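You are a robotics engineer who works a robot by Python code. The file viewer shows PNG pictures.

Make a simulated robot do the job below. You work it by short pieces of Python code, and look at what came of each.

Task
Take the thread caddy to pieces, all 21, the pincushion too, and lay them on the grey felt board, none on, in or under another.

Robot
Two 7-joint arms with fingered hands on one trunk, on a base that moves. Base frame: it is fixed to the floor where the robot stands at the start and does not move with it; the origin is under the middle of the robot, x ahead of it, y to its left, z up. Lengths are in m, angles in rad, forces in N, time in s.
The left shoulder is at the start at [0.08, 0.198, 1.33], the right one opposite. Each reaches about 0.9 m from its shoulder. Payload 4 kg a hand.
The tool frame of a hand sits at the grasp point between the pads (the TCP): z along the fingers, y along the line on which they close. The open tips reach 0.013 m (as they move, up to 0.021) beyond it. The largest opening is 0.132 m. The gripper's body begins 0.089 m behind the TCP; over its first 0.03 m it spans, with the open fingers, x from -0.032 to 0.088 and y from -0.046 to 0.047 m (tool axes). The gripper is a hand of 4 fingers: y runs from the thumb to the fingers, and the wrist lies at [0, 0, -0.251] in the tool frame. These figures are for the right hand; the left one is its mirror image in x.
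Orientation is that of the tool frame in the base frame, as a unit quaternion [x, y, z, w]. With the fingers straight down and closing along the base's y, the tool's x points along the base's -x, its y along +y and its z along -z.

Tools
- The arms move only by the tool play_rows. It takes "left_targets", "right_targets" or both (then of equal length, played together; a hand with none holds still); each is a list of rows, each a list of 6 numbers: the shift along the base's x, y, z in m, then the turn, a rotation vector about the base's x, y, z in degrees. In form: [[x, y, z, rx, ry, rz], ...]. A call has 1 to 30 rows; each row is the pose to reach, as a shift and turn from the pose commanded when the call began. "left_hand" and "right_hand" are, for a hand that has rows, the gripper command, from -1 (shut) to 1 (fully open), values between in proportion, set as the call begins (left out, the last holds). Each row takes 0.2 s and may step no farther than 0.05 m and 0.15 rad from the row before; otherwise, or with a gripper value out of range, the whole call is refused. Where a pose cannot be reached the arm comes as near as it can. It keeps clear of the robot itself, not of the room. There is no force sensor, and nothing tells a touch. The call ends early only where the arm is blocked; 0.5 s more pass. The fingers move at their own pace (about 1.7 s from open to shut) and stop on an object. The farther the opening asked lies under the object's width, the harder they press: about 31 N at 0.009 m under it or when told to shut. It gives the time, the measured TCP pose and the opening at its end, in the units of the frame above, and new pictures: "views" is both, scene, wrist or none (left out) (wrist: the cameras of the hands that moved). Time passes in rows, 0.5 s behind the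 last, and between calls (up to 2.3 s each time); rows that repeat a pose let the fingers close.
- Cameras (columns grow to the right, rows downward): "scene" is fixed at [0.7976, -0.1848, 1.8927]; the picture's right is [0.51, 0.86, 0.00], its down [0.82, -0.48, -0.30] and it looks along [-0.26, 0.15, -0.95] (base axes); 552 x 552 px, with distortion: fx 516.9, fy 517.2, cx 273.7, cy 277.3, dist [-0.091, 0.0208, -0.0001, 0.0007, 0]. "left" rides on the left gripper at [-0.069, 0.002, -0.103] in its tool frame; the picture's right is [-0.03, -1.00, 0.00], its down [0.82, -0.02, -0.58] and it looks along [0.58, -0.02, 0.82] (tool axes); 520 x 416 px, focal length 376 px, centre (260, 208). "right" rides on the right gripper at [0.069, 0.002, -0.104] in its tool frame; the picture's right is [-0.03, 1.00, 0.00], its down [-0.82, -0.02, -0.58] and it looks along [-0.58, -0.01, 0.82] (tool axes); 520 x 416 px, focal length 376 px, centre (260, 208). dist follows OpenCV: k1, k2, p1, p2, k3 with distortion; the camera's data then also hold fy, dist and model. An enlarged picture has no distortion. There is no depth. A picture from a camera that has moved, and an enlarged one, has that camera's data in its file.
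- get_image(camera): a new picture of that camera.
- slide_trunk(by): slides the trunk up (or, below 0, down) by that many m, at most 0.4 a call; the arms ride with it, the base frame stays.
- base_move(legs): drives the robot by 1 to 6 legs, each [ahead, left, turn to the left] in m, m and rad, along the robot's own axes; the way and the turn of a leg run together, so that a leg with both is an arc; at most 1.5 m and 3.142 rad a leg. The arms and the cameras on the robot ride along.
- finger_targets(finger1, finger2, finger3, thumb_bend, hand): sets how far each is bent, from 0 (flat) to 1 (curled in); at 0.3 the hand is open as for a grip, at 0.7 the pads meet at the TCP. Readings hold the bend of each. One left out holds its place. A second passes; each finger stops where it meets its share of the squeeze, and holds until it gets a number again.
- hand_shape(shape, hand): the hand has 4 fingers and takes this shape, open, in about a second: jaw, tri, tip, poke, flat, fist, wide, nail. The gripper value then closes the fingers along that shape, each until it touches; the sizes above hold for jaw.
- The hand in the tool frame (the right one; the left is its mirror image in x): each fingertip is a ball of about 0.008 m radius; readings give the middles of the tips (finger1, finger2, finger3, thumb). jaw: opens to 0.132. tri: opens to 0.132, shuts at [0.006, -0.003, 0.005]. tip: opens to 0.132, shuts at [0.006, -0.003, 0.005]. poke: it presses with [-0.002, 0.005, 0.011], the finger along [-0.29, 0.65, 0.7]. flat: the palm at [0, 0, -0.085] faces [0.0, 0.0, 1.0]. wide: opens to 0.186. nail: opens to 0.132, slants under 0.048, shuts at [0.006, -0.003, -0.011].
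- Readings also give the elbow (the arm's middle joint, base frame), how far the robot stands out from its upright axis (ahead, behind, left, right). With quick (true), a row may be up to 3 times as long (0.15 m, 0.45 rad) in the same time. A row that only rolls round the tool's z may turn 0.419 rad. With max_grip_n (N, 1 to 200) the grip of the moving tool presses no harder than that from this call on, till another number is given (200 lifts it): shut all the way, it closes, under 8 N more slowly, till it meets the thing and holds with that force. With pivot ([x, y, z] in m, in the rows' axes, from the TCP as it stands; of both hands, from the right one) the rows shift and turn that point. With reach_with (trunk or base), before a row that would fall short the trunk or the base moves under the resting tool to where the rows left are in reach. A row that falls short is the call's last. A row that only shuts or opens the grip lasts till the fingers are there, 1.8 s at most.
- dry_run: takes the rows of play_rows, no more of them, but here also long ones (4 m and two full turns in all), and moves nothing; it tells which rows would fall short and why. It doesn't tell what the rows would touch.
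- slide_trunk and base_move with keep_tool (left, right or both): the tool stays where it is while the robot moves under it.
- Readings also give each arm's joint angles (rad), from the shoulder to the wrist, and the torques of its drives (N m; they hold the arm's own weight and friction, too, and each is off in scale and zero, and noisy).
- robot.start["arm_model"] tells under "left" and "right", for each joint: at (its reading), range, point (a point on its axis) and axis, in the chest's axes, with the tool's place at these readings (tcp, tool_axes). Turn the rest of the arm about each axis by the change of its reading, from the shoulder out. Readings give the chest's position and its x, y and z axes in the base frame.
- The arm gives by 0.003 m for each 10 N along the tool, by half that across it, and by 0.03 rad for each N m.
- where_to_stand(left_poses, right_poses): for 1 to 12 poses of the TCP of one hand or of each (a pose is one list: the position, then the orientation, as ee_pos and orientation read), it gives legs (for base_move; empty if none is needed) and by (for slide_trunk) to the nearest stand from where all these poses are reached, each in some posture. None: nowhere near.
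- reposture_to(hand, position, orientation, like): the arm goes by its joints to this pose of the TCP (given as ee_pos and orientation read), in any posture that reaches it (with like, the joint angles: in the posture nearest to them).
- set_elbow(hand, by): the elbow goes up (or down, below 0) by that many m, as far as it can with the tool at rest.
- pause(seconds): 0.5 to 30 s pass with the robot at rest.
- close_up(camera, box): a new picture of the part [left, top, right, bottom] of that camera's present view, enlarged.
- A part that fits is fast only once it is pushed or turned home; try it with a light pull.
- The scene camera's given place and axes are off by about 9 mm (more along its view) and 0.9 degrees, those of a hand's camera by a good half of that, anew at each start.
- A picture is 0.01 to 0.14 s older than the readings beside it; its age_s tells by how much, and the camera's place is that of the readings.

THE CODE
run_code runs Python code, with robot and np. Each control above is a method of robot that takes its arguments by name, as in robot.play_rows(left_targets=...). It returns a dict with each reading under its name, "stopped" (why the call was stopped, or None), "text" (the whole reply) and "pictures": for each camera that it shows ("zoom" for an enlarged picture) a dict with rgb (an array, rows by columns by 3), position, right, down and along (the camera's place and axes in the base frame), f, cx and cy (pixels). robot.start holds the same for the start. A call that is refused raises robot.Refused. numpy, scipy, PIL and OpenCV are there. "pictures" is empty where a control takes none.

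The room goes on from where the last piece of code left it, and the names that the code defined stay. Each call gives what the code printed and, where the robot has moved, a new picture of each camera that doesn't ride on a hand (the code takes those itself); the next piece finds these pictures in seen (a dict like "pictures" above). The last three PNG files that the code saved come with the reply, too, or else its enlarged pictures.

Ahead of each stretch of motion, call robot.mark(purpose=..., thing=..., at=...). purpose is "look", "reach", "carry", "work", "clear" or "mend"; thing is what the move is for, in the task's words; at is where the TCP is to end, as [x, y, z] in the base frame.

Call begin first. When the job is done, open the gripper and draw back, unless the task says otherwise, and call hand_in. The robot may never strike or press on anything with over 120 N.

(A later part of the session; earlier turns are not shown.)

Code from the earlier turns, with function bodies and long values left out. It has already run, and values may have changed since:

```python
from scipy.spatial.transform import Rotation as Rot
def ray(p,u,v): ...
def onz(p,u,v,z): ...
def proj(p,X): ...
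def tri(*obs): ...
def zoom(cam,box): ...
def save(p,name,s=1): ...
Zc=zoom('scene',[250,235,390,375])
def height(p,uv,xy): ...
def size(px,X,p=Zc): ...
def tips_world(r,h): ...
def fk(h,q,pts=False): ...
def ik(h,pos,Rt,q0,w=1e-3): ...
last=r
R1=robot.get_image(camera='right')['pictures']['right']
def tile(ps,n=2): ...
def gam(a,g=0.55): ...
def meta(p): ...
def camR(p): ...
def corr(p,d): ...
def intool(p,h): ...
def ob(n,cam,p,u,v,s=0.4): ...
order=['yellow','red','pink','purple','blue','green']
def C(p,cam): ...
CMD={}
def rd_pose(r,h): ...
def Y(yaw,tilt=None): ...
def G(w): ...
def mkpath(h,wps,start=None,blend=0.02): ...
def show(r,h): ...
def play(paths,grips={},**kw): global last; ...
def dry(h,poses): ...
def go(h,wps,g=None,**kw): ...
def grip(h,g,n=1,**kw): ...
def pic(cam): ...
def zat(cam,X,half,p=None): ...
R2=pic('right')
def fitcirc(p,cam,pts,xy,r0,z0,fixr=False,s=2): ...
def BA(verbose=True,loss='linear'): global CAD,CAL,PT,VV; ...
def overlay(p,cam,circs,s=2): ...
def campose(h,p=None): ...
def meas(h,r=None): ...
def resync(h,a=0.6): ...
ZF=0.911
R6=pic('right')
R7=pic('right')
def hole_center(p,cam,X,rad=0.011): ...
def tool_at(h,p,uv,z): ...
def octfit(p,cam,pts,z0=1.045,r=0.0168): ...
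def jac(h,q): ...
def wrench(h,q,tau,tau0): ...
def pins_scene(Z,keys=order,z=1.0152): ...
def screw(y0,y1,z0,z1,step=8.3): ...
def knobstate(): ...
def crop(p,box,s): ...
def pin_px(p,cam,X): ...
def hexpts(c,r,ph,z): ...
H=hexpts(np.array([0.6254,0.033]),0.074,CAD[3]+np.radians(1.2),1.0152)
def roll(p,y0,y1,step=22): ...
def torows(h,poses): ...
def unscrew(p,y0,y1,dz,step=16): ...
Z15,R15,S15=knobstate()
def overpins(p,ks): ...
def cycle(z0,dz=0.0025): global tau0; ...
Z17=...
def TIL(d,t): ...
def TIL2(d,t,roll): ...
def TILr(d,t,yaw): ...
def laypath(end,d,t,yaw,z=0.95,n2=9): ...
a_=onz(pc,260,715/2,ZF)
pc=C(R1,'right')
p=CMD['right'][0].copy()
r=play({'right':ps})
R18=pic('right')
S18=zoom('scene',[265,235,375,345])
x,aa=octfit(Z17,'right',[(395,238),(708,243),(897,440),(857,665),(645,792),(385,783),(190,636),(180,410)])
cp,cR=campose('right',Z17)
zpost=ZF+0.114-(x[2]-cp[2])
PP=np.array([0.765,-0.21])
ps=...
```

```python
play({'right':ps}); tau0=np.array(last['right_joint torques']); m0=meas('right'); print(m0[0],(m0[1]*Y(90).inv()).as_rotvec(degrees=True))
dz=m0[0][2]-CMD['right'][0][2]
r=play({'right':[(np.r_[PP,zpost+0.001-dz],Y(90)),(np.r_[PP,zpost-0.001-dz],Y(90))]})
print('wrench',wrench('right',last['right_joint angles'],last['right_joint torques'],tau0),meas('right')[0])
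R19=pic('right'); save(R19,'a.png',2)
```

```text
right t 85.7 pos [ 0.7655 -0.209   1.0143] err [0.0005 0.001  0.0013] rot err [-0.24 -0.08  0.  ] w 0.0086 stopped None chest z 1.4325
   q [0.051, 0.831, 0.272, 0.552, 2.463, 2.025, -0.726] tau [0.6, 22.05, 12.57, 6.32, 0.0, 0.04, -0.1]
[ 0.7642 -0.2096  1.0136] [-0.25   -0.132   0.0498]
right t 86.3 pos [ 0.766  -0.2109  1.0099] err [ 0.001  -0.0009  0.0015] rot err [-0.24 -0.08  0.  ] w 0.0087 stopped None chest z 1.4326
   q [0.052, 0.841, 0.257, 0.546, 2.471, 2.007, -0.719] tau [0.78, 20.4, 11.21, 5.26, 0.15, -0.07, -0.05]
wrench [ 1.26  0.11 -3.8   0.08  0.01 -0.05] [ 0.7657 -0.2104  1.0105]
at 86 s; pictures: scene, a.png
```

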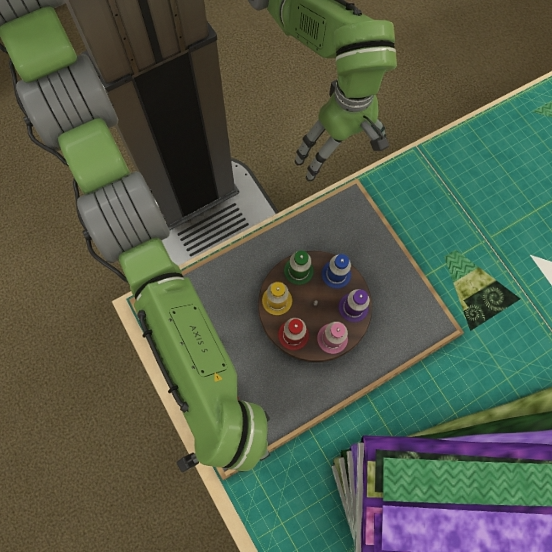

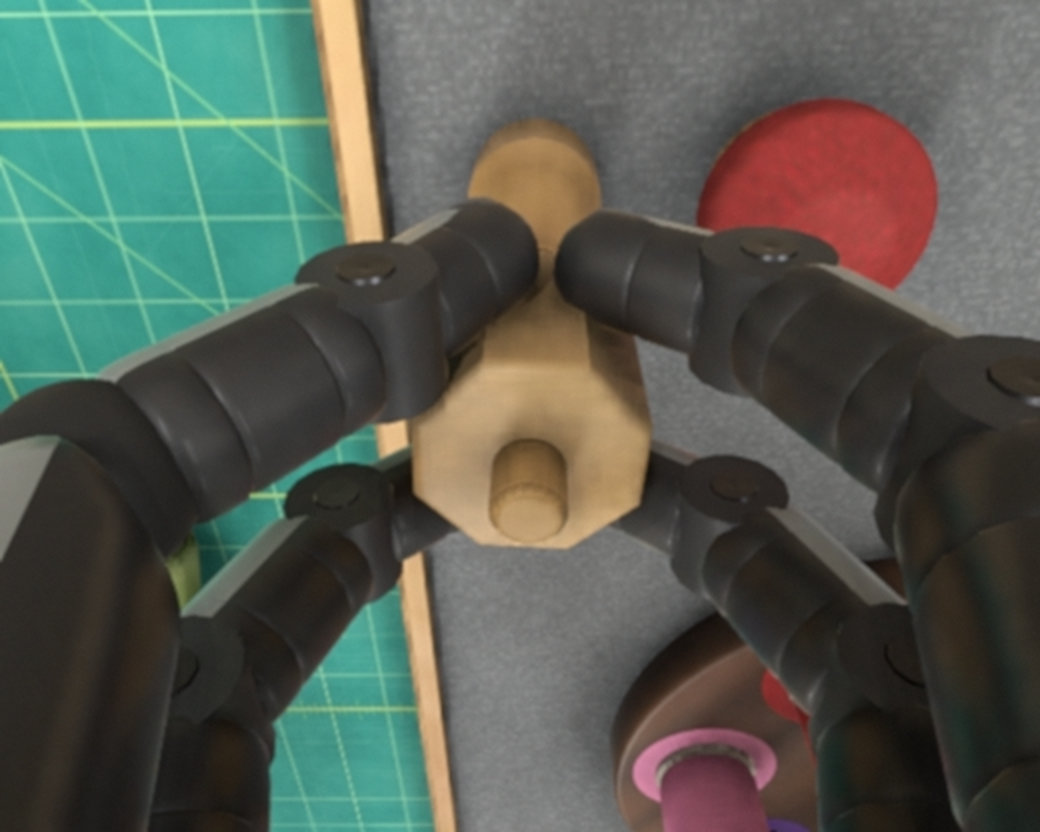

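```python
robot.mark(purpose='clear',thing='centre post of the thread caddy',at=[*PP,1.065])
r=grip('right',G(0.05),1); print(r['right_fingertips'])
R20=pic('right'); save(R20,'a.png',1.5)
```

```text
right t 87.2 pos [ 0.7661 -0.2095  1.0085] err [0.0011 0.0005 0.0001] rot err [-0.24 -0.08  0.  ] w 0.0512 stopped None chest z 1.4325
   q [0.051, 0.841, 0.253, 0.546, 2.473, 2.002, -0.716] tau [0.49, 20.34, 12.7, 6.87, -0.02, 0.01, -0.1]
[[0.0184, 0.0336, 0.0059], [-0.0176, 0.0332, 0.0049], [-0.0182, -0.0326, 0.0048], [0.0182, -0.0337, 0.0054]]
at 87 s; pictures: scene, a.png
```

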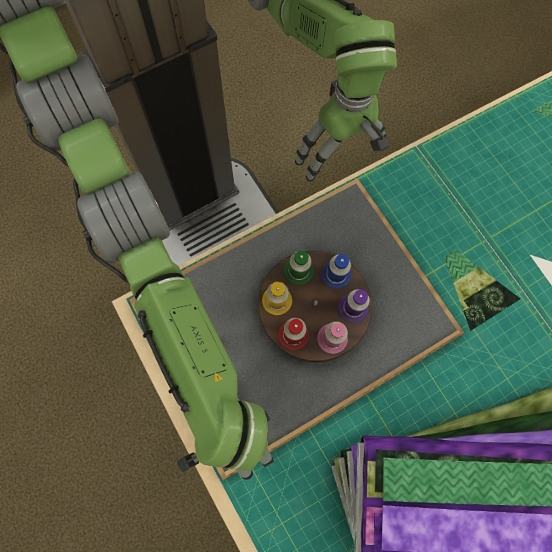

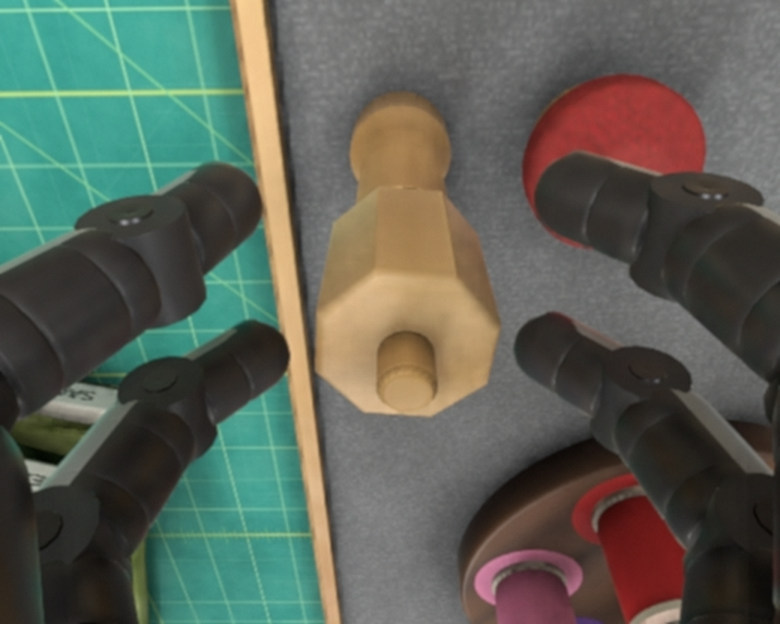

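```python
S20=zoom('scene',[250,235,390,375])
def pins_now(Z,keys,guess,z=1.0152):
    out={}
    for k in keys:
        c,pr=hole_center(Z,'scene',guess[k]); out[k]=onz(C(Z,'scene'),*c,z)
    return out
b=pins_now(S20,order,H); a0=pins_now(Zc,order,PT)
PIN={}
for k in order: PIN[k]=PT[k]+b[k]-a0[k]; print(k,b[k],PIN[k])
go('right',[([*PP,1.066],Y(90),0.025),([0.73,-0.15,1.075],Y(65),0.035)])if False else None
ps=mkpath('right',[([*PP,1.066],Y(90),0.025),([*PIN['red'][:2],1.07],Y(0),0.035)]); print(dry('right',ps))
play({'right':ps})
robot.mark(purpose='reach',thing='red bobbin',at=[*PIN['red'][:2],1.012])
r=robot.hand_shape(shape='tip',hand='right'); last=r; print(r['right_fingertips'],r['right_bend'],r['right_width'])
R21=pic('right'); save(R21,'a.png',2)
```

```text
yellow [ 0.5809 -0.0271  1.0152] [ 0.5813 -0.0276  1.0152]
red [ 0.6543 -0.0346  1.0152] [ 0.6544 -0.0352  1.0152]
pink [0.6979 0.0251 1.0152] [0.6981 0.0247 1.0152]
purple [0.668  0.0931 1.0152] [0.668  0.0928 1.0152]
blue [0.5936 0.101  1.0152] [0.5939 0.1003 1.0152]
green [0.5493 0.041  1.0152] [0.5497 0.04   1.0152]
every row is in reach
right t 91.3 pos [ 0.6545 -0.0358  1.0693] err [ 0.0001 -0.0006 -0.0007] rot err [-0.23  0.46  0.11] w 0.0511 stopped None chest z 1.4322
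   q [-0.284, 0.312, 0.78, 0.906, 2.011, 2.677, 0.724] tau [0.86, 16.88, 11.86, 6.18, 0.18, -0.06, -0.11]
[[0.0189, 0.0731, 0.0061], [-0.019, 0.0724, 0.006], [-0.0177, -0.0732, 0.0055], [0.0177, -0.0746, 0.0066]] [0.3, 0.3, 0.3, 0.31] 0.1319
at 92 s; pictures: scene, a.png
```

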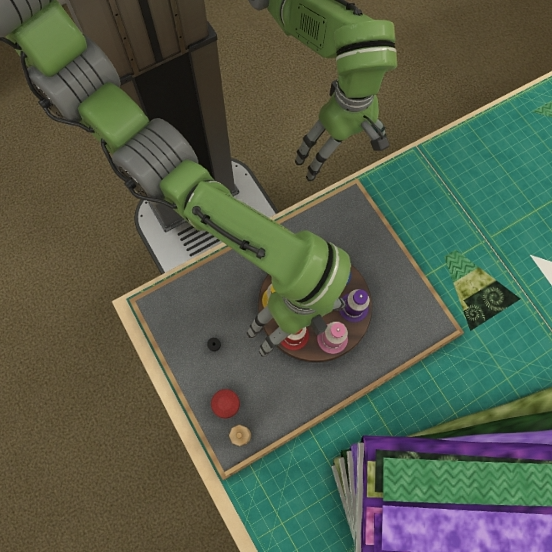

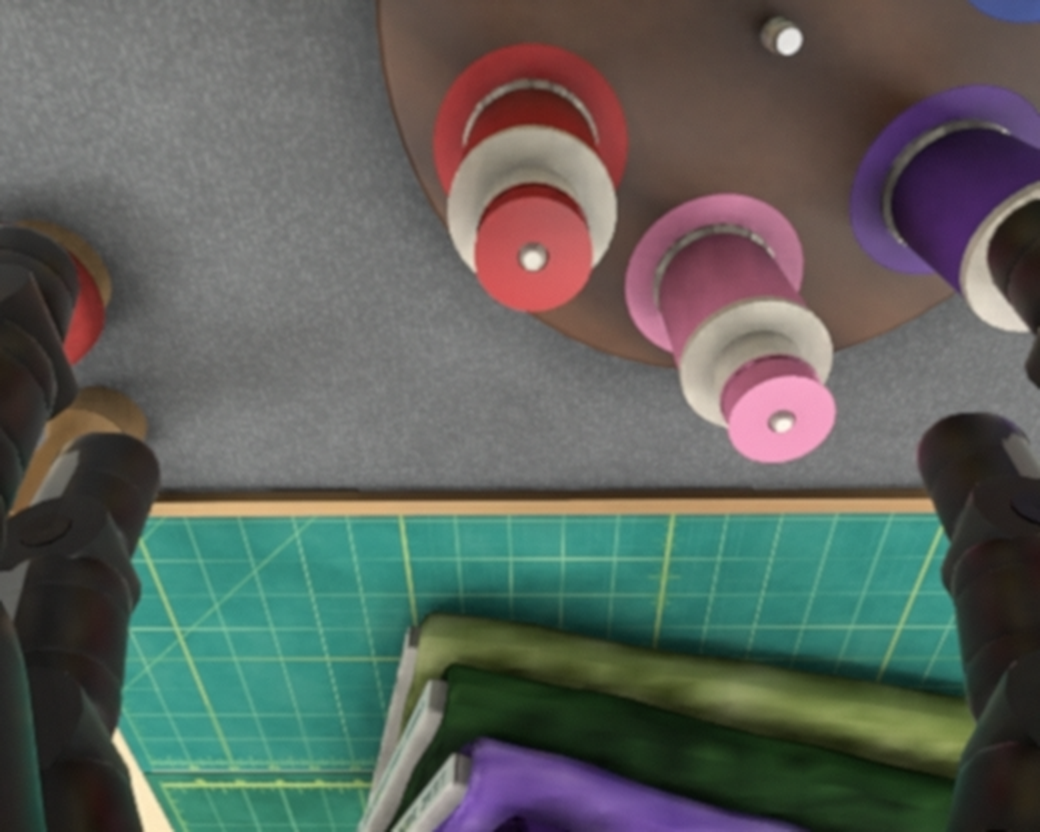

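```python
ps=[(np.r_[PIN['red'][:2],z],Y(0)) for z in (1.066,1.06,1.054,1.048,1.044,1.042)]
r=play({'right':ps},{'right':G(0.045)}); print(r['right_fingertips'],r['right_bend'],r['right_width'])
R22=pic('right'); save(R22,'a.png',2)
```

```text
right t 93.9 pos [ 0.6545 -0.0367  1.0428] err [ 0.0001 -0.0015  0.0008] rot err [-0.23  0.46  0.11] w 0.0479 stopped None chest z 1.4322
   q [-0.283, 0.323, 0.667, 0.97, 2.093, 2.58, 0.805] tau [0.73, 16.32, 12.53, 5.9, 0.12, 0.05, -0.05]
[[0.0172, 0.031, 0.0049], [-0.0182, 0.0299, 0.0047], [-0.0178, -0.0302, 0.0053], [0.0186, -0.034, 0.0052]] [0.57, 0.57, 0.57, 0.54] 0.0479
at 94 s; pictures: scene, a.png
```

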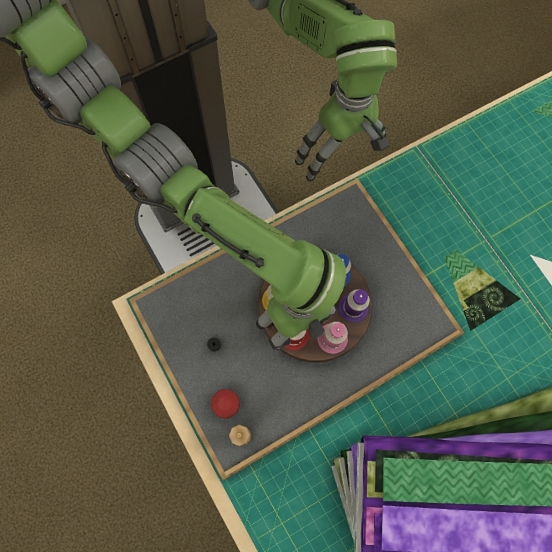

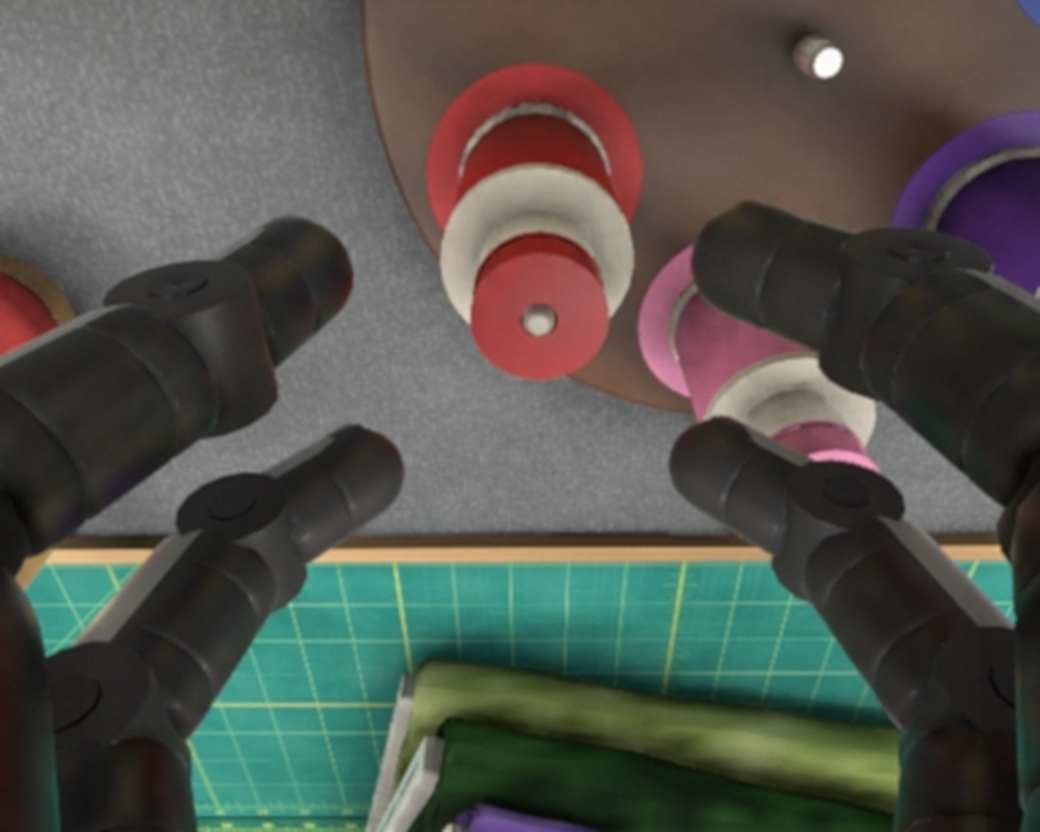

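```python
def toolpt(p,uv,x,h='right'):
    pc=corr(intool(p,h),CAL[h]); o,d=ray(pc,uv[0]/2,uv[1]/2); return o+d*(x-o[0])/d[0]
for nm,p,uvs in (('w48',R22,[(232,497),(848,490)]),('w62',R7,[(182,510),(905,497)]),('w10',R15,[(335,495),(725,485),(170,668),(905,655)]),('w97',R2,[(85,527),(1000,510)])):
    print(nm,[toolpt(p,uv,-0.018+0.0086) for uv in uvs])
print(toolpt(R22,(60,705),-0.018+0.0095))
z=zat('right',PIN['red'],44,R22); c,pr=hole_center(z,'right',PIN['red']); print(c,pr,onz(C(z,'right'),*c,1.0152),campose('right',z)[0],CMD['right'][0])
```

```text
w48 [array([-0.0094, -0.0448, -0.0101]), array([-0.0094,  0.0444, -0.0112])]
w62 [array([-0.0094, -0.0512, -0.0127]), array([-0.0094,  0.0518, -0.0129])]
w10 [array([-0.0094, -0.0296, -0.0101]), array([-0.0094,  0.0273, -0.0096]), array([-0.0094, -0.0424, -0.0397]), array([-0.0094,  0.0409, -0.0394])]
w97 [array([-0.0094, -0.0638, -0.0159]), array([-0.0094,  0.0634, -0.016 ])]
[-0.0085 -0.0522 -0.0449]
[268.669  202.7445] [257.3503 208.5586] [ 0.654  -0.0345  1.0152] [ 0.6517 -0.0354  1.0428] [ 0.6544 -0.0352  1.042 ]
at 94 s; pictures: 243_zoom.png
```

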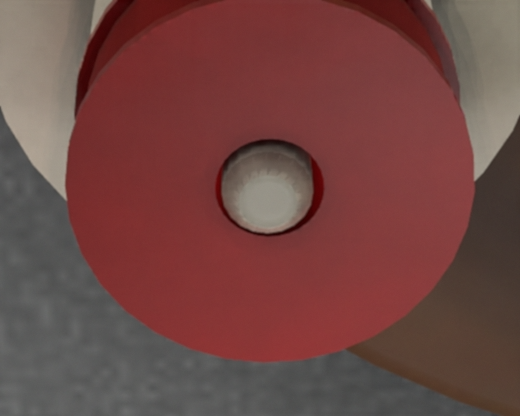

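```python
WORLD={'base':(0.6245,0.0327,0.1085,0.933),'stud':(0.6245,0.0327,0.004,0.945),'black':(0.5903,-0.1718,0.0127,0.9228),'cushion':(0.7005,-0.208,0.026,0.952),'post':(0.7655,-0.2105,0.017,1.037)}
for k in order:
    x,y=PIN[k][:2]; WORLD['spool_'+k]=(x,y,0.02,0.989); WORLD['peg_'+k]=(x,y,0.0125,1.002); WORLD['pin_'+k]=(x,y,0.003,1.016); WORLD['bob_'+k]=(x,y,0.0127,1.0135)
def spheres(h,w):
    yt=w/2+0.008; yd=yt+np.interp(w,[0,.048,.062,.097,.132],[.0185,.0145,.012,.0055,-.004]); ym=np.interp(w,[0,.048,.132],[.041,.053,.066]); S=[]
    for sx in (-1,1):
        for sy in (-1,1):
            P=[np.array([sx*.018,sy*yt,.005,.0088]),np.array([sx*.018,sy*yd,-.011,.0118]),np.array([sx*.018,sy*ym,-.043,.0135]),np.array([sx*.018,sy*.036,-.09,.014])]
            for a,b in zip(P[:-1],P[1:]): S+=[a+(b-a)*t for t in np.linspace(0,1,5)]
    m=1 if h=='right' else -1
    S+=[np.array([m*.072,0,-.108,.022]),np.array([m*.045,0,-.115,.02]),np.array([-m*.05,0,-.135,.02])]+[np.array([0,y,-.12,.036]) for y in (-.02,0,.02)]
    return np.array(S)
def clearance(h,poses,w,skip=()):
    S=spheres(h,w); best=(9,None,None)
    for i,(p,R) in enumerate(poses):
        X=R.apply(S[:,:3])+p
        for n,(x,y,r,zt) in WORLD.items():
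            if n in skip: continue
            dr=np.hypot(X[:,0]-x,X[:,1]-y)-r; dz=X[:,2]-zt
            d=np.where((dr>0)&(dz>0),np.hypot(dr,dz),np.maximum(dr,dz))-S[:,3]
            if d.min()<best[0]: best=(round(float(d.min()),4),n,i)
        for nm,d2 in (('frameN',X[:,0]-(0.4346+(X[:,1]+0.2634)*0.018)),('frameF',(0.8035+(X[:,1]+0.2634)*0.018)-X[:,0]),('frameR',X[:,1]-(-0.2634-(X[:,0]-0.4346)*0.018)),('frameL',(0.2557-(X[:,0]-0.444)*0.018)-X[:,1])):
            dz=X[:,2]-0.9185; d=np.where((d2>0)&(dz>0),np.hypot(d2,dz),np.maximum(d2,dz))-S[:,3]
            if d.min()<best[0]: best=(round(float(d.min()),4),nm,i)
    return best
PX={'right':0.018,'left':-0.018}
def pinchpose(h,X,R,z=0.005):
    """TCP that puts the thumb/finger1 pinch point at X"""
    return np.array(X,float)-R.apply([PX[h],0,z])
def seen_pin(h,X):
    p=pic(h); z=zat(h,X,50,p); c,pr=hole_center(z,h,X); W=onz(C(z,h),*c,X[2]); cp,cR=campose(h,z)
    return W,cR.inv().apply(W-cp),p,z
CMD['right'][0]=CMD['right'][0]+np.array([-0.0018,-0.0004,0.0006]); CMD['right'][1]=Rot.from_rotvec([-0.1,0.3,0],degrees=True)*CMD['right'][1]
R_=Y(-30); tp=pinchpose('right',[*PIN['red'][:2],1.009],R_)
ps=mkpath('right',[(tp+[0,0,0.02],R_,0.02),(tp,R_,0.012)]); print(len(ps),clearance('right',ps,0.048,['bob_red']),dry('right',ps))
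play({'right':ps},{'right':G(0.04)}); print(last['right_fingertips'])
W,T,R23,z=seen_pin('right',PIN['red']); print(W,T); save(R23,'a.png',2)
```

```text
7 (0.0076, 'bob_pink', 6) every row is in reach
right t 95.8 pos [ 0.6728 -0.044   1.0128] err [ 0.0028  0.0002 -0.0012] rot err [-0.28 -0.16 -0.02] w 0.0408 stopped None chest z 1.4322
   q [-0.26, 0.443, 0.414, 1.051, 2.19, 2.452, 1.405] tau [1.19, 17.09, 12.01, 6.81, -0.04, 0.02, -0.08]
[[0.0176, 0.0267, 0.0053], [-0.0182, 0.027, 0.0044], [-0.0178, -0.0281, 0.0053], [0.0183, -0.0275, 0.0047]]
[ 0.6549 -0.0341  1.0152] [ 0.0193 -0.0003 -0.0028]
at 96 s; pictures: scene, a.png
```

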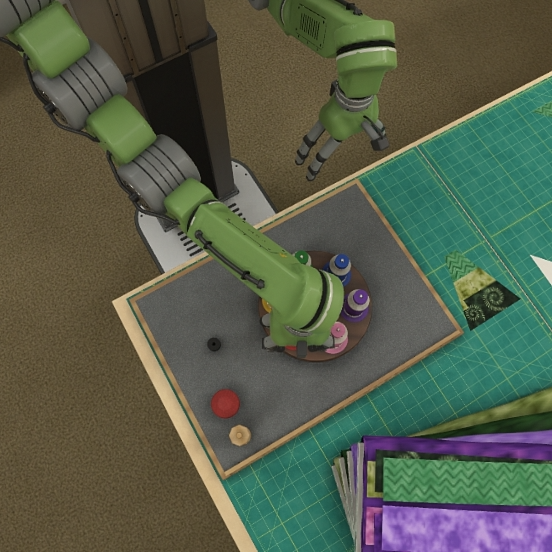

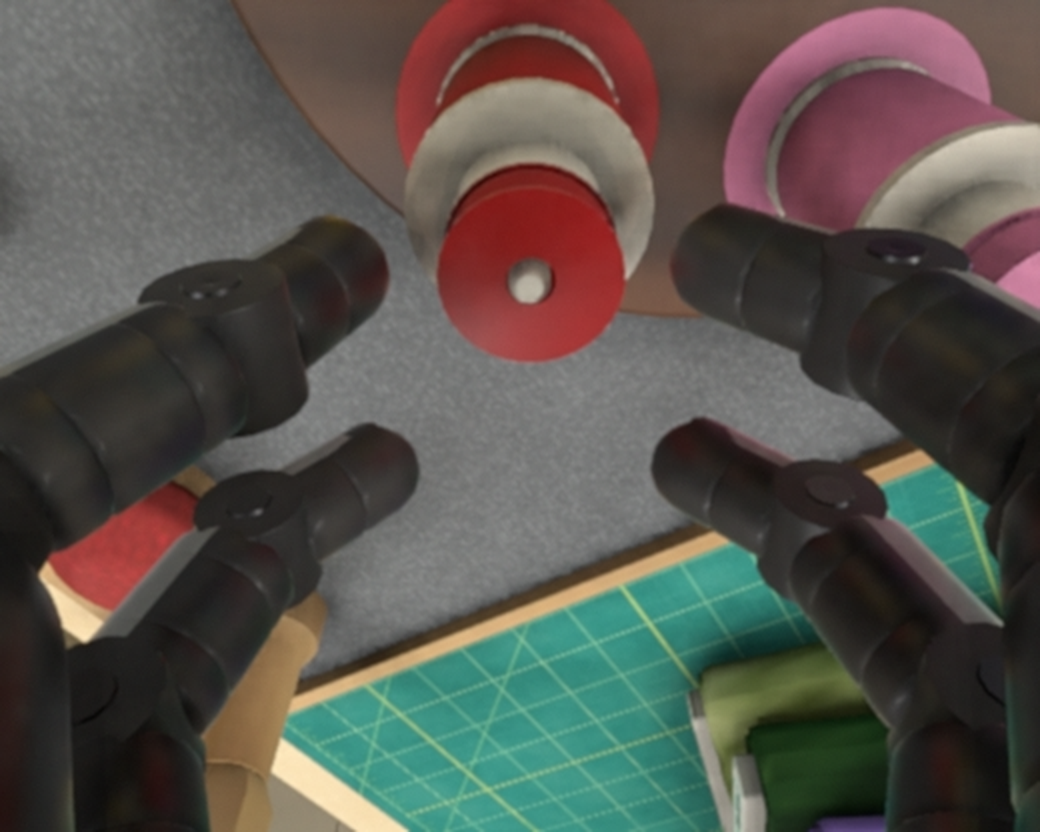

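```python
tau0=np.array(last['right_joint torques'])
r=grip('right',-1,1,max_grip_n=10); print(r['right_fingertips'],r['right_bend'])
R24=pic('right')
robot.mark(purpose='carry',thing='red bobbin',at=[0.483,-0.23,0.926])
p=CMD['right'][0].copy()
r=play({'right':[(p+[0,0,dz],R_) for dz in (0.002,0.005,0.01,0.016,0.022)]}); print(r['right_fingertips'])
print('wrench',wrench('right',last['right_joint angles'],last['right_joint torques'],tau0))
R25=pic('right'); save(tile([R24,R25]),'a.png',1.5)
```

```text
right t 97.1 pos [ 0.6727 -0.0442  1.0129] err [ 0.0027  0.     -0.0011] rot err [-0.28 -0.16 -0.02] w 0.0138 stopped None chest z 1.4322
   q [-0.258, 0.443, 0.415, 1.052, 2.19, 2.452, 1.403] tau [0.51, 17.42, 12.13, 6.12, 0.01, 0.0, -0.06]
[[0.0175, 0.0203, 0.0059], [-0.0177, 0.0106, 0.0064], [-0.0179, -0.0092, 0.0064], [0.018, -0.019, 0.0055]] [0.63, 0.69, 0.69, 0.64]
right t 98.5 pos [ 0.6723 -0.0425  1.0354] err [ 0.0023  0.0017 -0.0006] rot err [-0.17 -0.19 -0.02] w 0.0139 stopped None chest z 1.4322
   q [-0.26, 0.428, 0.487, 1.04, 2.117, 2.548, 1.332] tau [0.07, 18.31, 11.64, 5.89, 0.06, 0.05, -0.13]
[[0.0182, 0.0178, 0.0052], [-0.0183, 0.006, 0.0043], [-0.0178, -0.0049, 0.0038], [0.0181, -0.0171, 0.0053]]
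wrench [ 1.37  1.63 -0.83 -0.17  0.12  0.03]
at 99 s; pictures: scene, a.png
```

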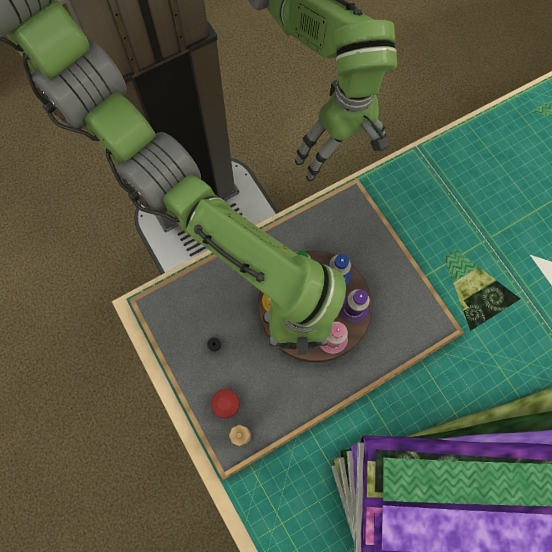

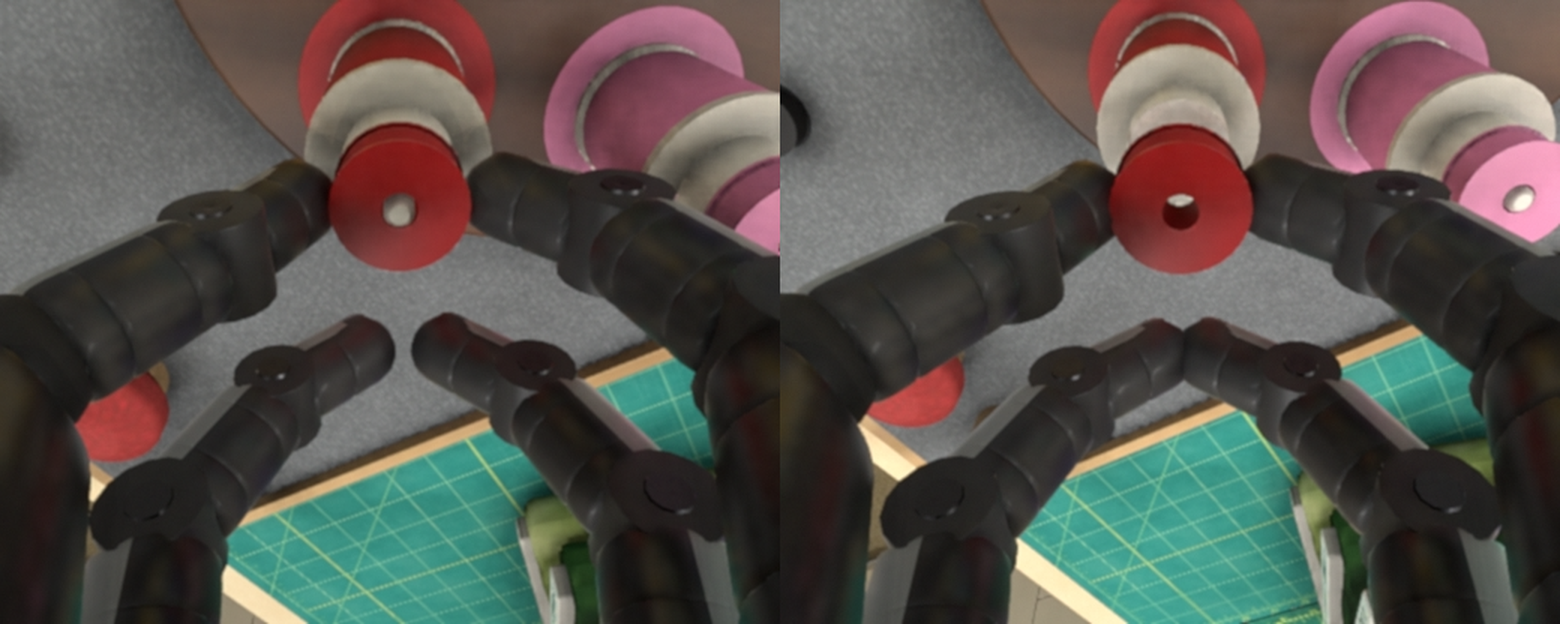

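```python
def checked(h,wps,w,skip=(),minc=0.003):
    ps=mkpath(h,wps); c=clearance(h,ps,w,skip); t=dry(h,ps)
    print('   rows',len(ps),'clearance',c)
    if c[0]<minc or 'every row' not in t: raise RuntimeError(str(c)+t)
    return ps
del WORLD['bob_red']
R0_=Y(0); tp=pinchpose('right',[0.468,-0.222,0.9203],R0_)
print(clearance('right',[(tp,R0_)],0.036))
ps=checked('right',[([0.62,-0.135,1.03],Y(-15),0.04),(tp+[0,0,0.03],R0_,0.042),(tp+[0,0,0.008],R0_,0.018),(tp,R0_,0.007)],0.02,['peg_red','pin_red'])
play({'right':ps}); print(meas('right')[0]); Ra=pic('right')
robot.mark(purpose='clear',thing='red bobbin',at=list(tp+[0,0,0.04]))
r=grip('right',G(0.038),1); print(r['right_fingertips']); Rb=pic('right'); save(tile([Ra,Rb]),'a.png',1.5)
```

```text
(0.0025, 'frameR', 0)
   rows 11 clearance (0.0068, 'frameR', 10)
right t 101.1 pos [ 0.4891 -0.2227  0.9242] err [ 0.0031 -0.0007 -0.0011] rot err [-0.11 -0.11  0.  ] w 0.0139 stopped None chest z 1.434
   q [0.138, -0.382, 0.686, 1.545, 2.271, 2.344, 0.564] tau [-0.02, 6.18, 8.08, 4.83, 0.19, 0.08, -0.02]
[ 0.4874 -0.2227  0.9251]
right t 102.6 pos [ 0.488  -0.2227  0.9249] err [ 0.002  -0.0007 -0.0004] rot err [0.   0.11 0.11] w 0.0446 stopped None chest z 1.434
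   q [0.14, -0.382, 0.689, 1.545, 2.271, 2.347, 0.557] tau [1.69, 5.73, 8.22, 4.96, -0.3, -0.24, -0.13]
[[0.0178, 0.032, 0.0055], [-0.0183, 0.0261, 0.0047], [-0.0187, -0.0257, 0.0048], [0.0182, -0.0316, 0.0052]]
at 103 s; pictures: scene, a.png
```

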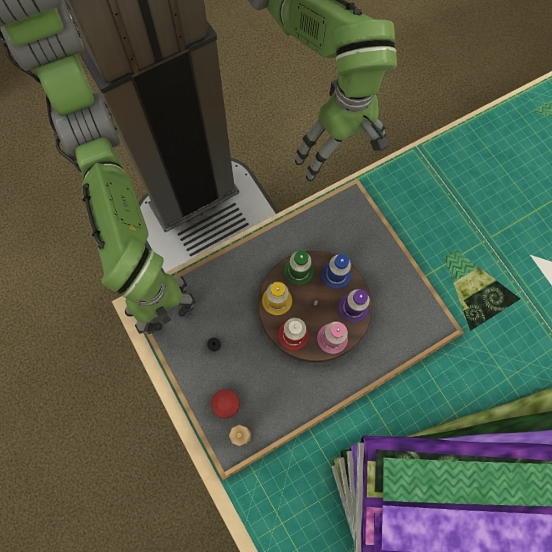

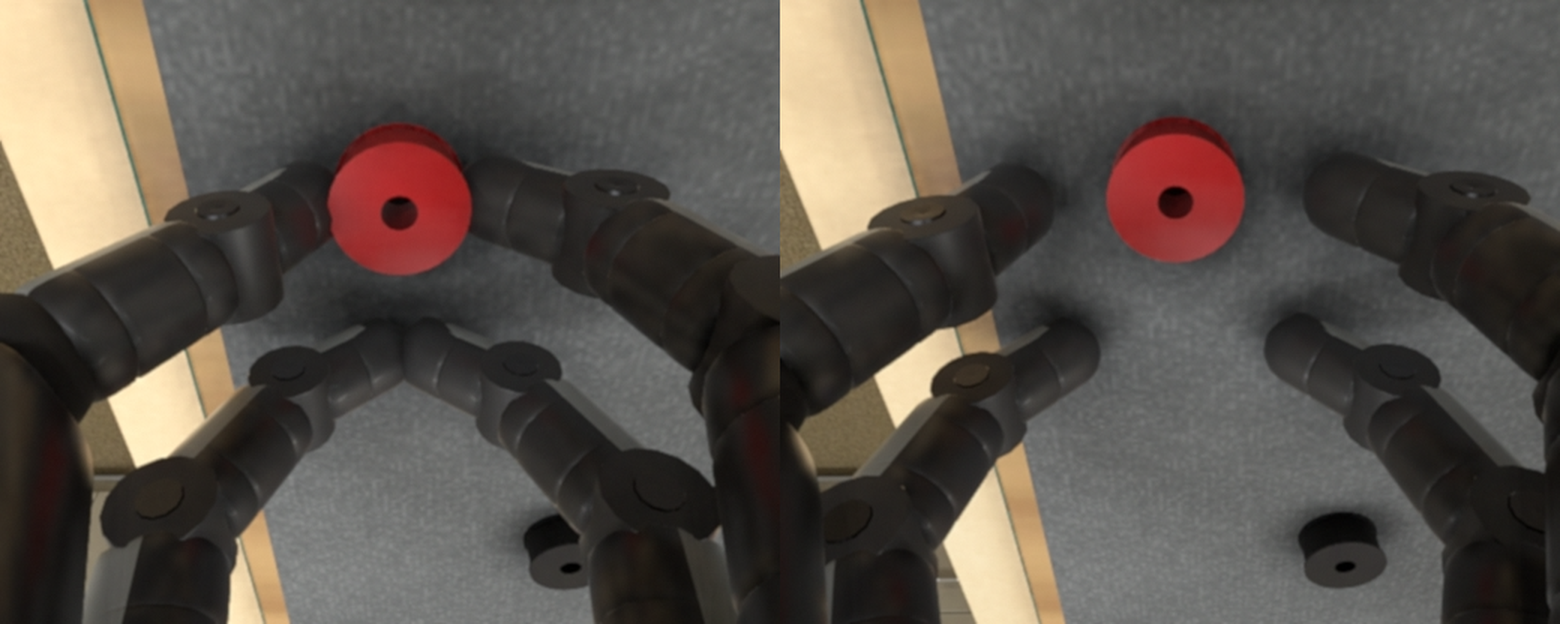

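```python
WORLD['L_bob_red']=(0.4685,-0.223,0.0127,0.9228)
resync('right',0.6)
def approach(h,name,X,yaw,via,w,skip,hover=0.03):
    R=Y(yaw); tp=pinchpose(h,X,R); robot.mark(purpose='reach',thing=name,at=[float(v) for v in tp])
    ps=checked(h,via+[(tp+[0,0,hover],R,0.042),(tp+[0,0,0.008],R,0.018),(tp,R,0.008)],w+0.006,skip)
    play({h:ps},{h:G(w)}); return tp,R
def centre_on_pin(h,X,tol=0.0025):
    W,T,p,z=seen_pin(h,X); e=T[:2]-[PX[h],0]; print('   pin at',W,'in tool',T)
    if abs(e[0])>tol or abs(e[1])>tol+0.001:
        d=CMD[h][1].apply([e[0],e[1],0]); print('   correcting',d); play({h:[(CMD[h][0]+d,CMD[h][1])]})
    return W,p
def pinch_lift(h,name,dest,n=10,lifts=(0.002,0.005,0.01,0.016,0.022)):
    r=grip(h,-1,1,max_grip_n=n)
    robot.mark(purpose='carry',thing=name,at=[float(v) for v in dest])
    p,R=CMD[h]; r=play({h:[(p+[0,0,dz],R) for dz in lifts]}); print(r[h+'_fingertips']); return pic(h)
def up(h,dz=0.03,step=0.02): return [(CMD[h][0]+[0,0,dz],None,step)]
tp,R_=approach('right','pink bobbin',[*PIN['pink'][:2],1.0103],-5,up('right')+[([0.62,-0.10,1.045],None,0.045)],0.04,['bob_pink','L_bob_red'])
W,Ra=centre_on_pin('right',PIN['pink'])
dest=pinchpose('right',[0.468,-0.16,0.9203],Y(0))
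Rb=pinch_lift('right','pink bobbin',dest); save(tile([Ra,Rb]),'a.png',1.5)
```

```text
resync right [ 0.0014 -0.0004  0.0003] [0.09 0.02 0.14]
   rows 13 clearance (0.0072, 'frameR', 0)
right t 105.8 pos [0.7171 0.0245 1.0138] err [ 0.0011  0.0014 -0.0015] rot err [ 0.22 -0.12 -0.04] w 0.0402 stopped None chest z 1.4324
   q [-0.351, 0.764, 0.243, 0.73, 2.398, 2.149, 1.264] tau [0.9, 20.24, 12.45, 6.42, 0.09, -0.05, -0.13]
   pin at [0.6982 0.0256 1.0152] in tool [ 0.0172 -0.0011 -0.0005]
right t 107.1 pos [0.718  0.0234 1.0145] err [ 0.002   0.0003 -0.0008] rot err [ 0.22 -0.12 -0.04] w 0.0196 stopped None chest z 1.4324
   q [-0.349, 0.768, 0.239, 0.728, 2.4, 2.145, 1.264] tau [0.58, 20.84, 12.45, 6.07, 0.16, 0.09, -0.06]
right t 108.5 pos [0.7162 0.0249 1.0359] err [ 0.0002  0.0018 -0.0014] rot err [ 0.33 -0.24 -0.04] w 0.0132 stopped None chest z 1.4324
   q [-0.351, 0.754, 0.297, 0.74, 2.347, 2.232, 1.211] tau [0.73, 20.93, 11.98, 5.86, 0.1, 0.06, -0.04]
[[0.0178, 0.0195, 0.0052], [-0.018, 0.0064, 0.0039], [-0.0178, -0.005, 0.0055], [0.0179, -0.0174, 0.0049]]
at 109 s; pictures: scene, a.png
```

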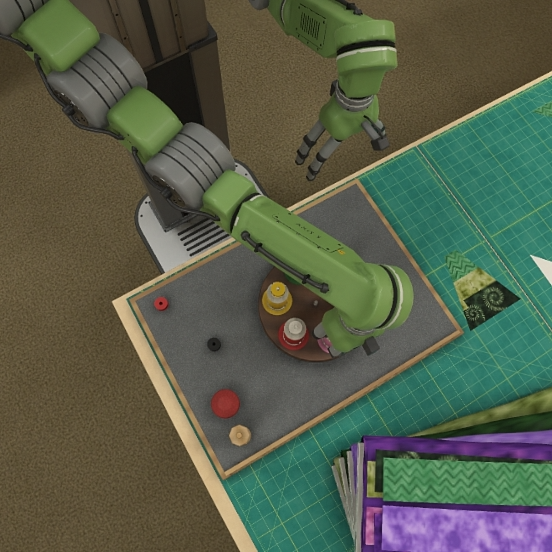

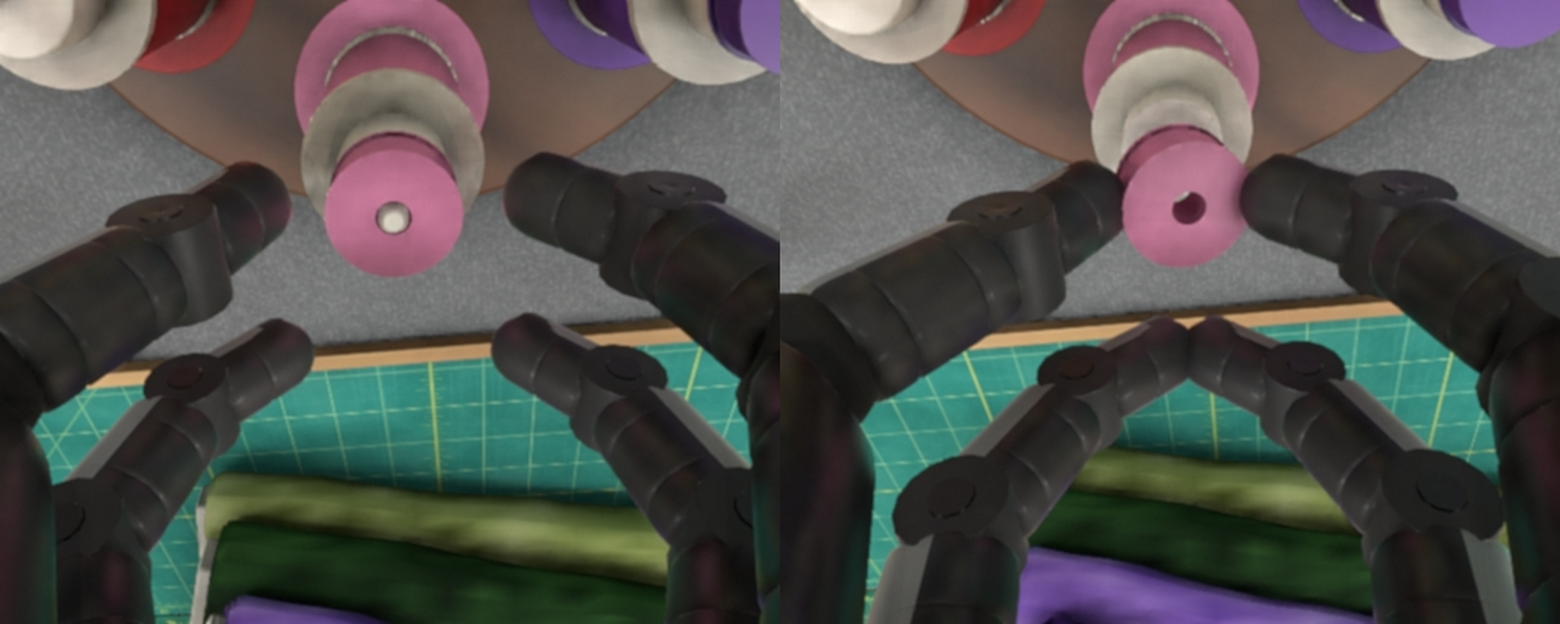

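```python
Zt=zoom('right',[195,60,345,200]); save(Zt,'a.png',1.6)
```

```text
at 109 s; pictures: a.png
```

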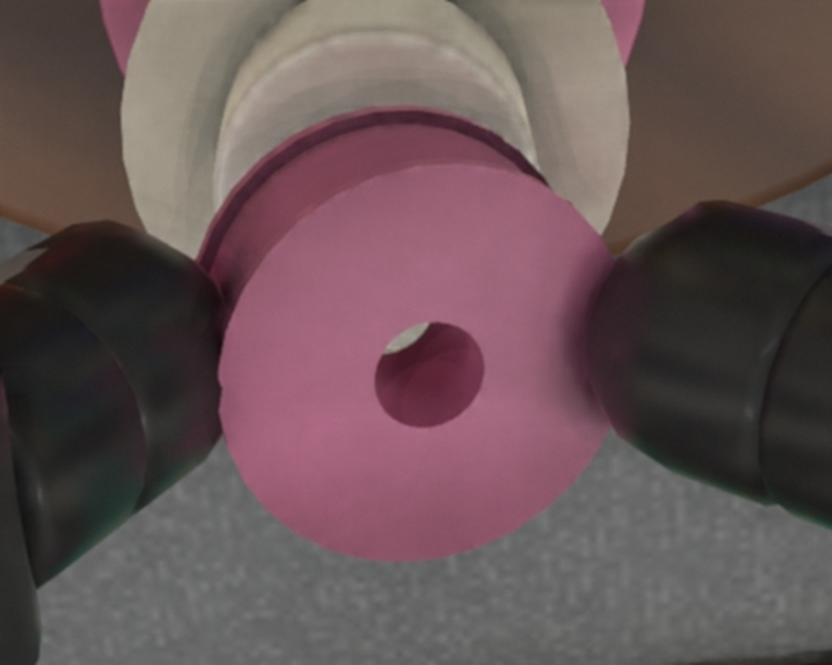

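```python
del WORLD['bob_pink']
R0_=Y(0); tp=pinchpose('right',[0.70,-0.113,0.9215],R0_)
print(clearance('right',[(tp,R0_)],0.048))
robot.mark(purpose='carry',thing='pink bobbin',at=[float(v) for v in tp])
ps=checked('right',[([0.722,-0.06,1.036],R0_,0.035),([tp[0],tp[1],1.0],R0_,0.035),(tp+[0,0,0.012],R0_,0.028),(tp,R0_,0.007)],0.022,['peg_pink','pin_pink'])
play({'right':ps}); print(meas('right')[0],last['right_fingertips']); Ra=pic('right'); save(Ra,'a.png',1.5)
```

```text
(0.005, 'base', 0)
   rows 10 clearance (0.0135, 'base', 9)
right t 110.8 pos [ 0.7194 -0.1118  0.9265] err [0.0014 0.0012 0.    ] rot err [ 0.    0.   -0.34] w 0.0 stopped None chest z 1.4327
   q [-0.117, 0.665, 0.168, 0.742, 2.525, 1.911, 1.079] tau [0.49, 18.38, 10.75, 5.95, 0.2, -0.1, -0.05]
[ 0.7184 -0.1124  0.9265] [[0.018, 0.0054, 0.0054], [-0.0184, 0.0057, 0.0049], [-0.0182, -0.0045, 0.0049], [0.0178, -0.0039, 0.0046]]
at 111 s; pictures: scene, a.png
```

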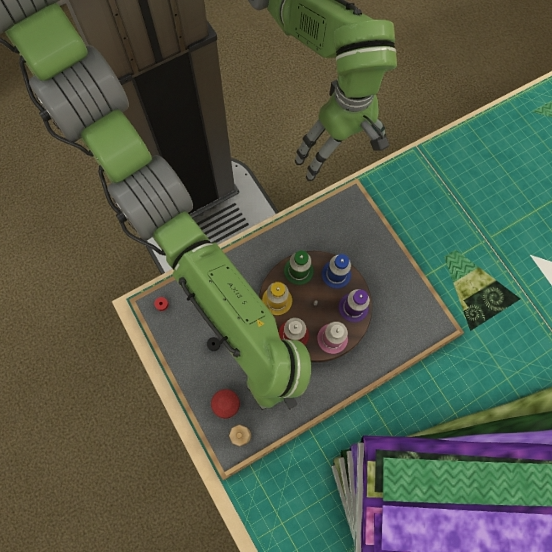

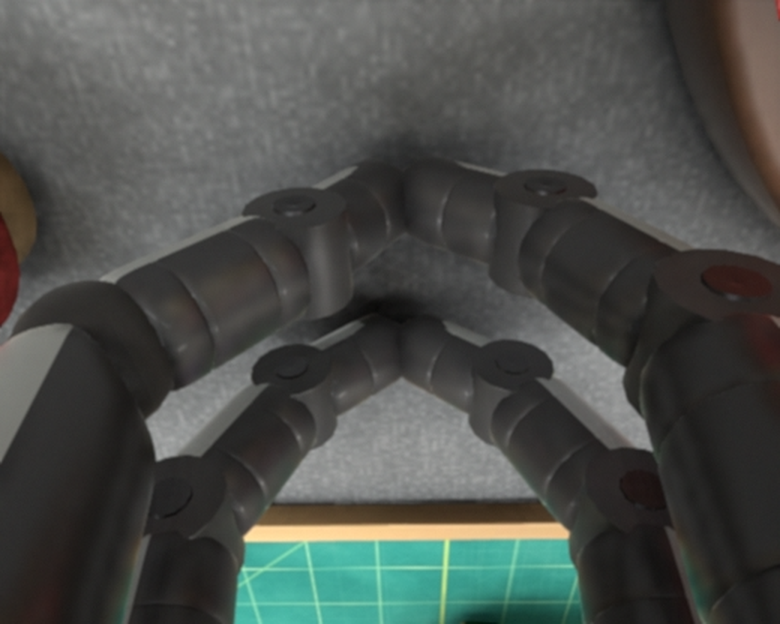

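```python
Sa=zoom('scene',[105,140,475,510]); save(Sa,'a.png',2)
Sb=zoom('scene',[190,280,350,440]); save(Sb,'b.png',1.8)
Sc=pic('scene'); save(Sc,'c.png',2)
```

```text
at 112 s; pictures: a.png, b.png, c.png
```

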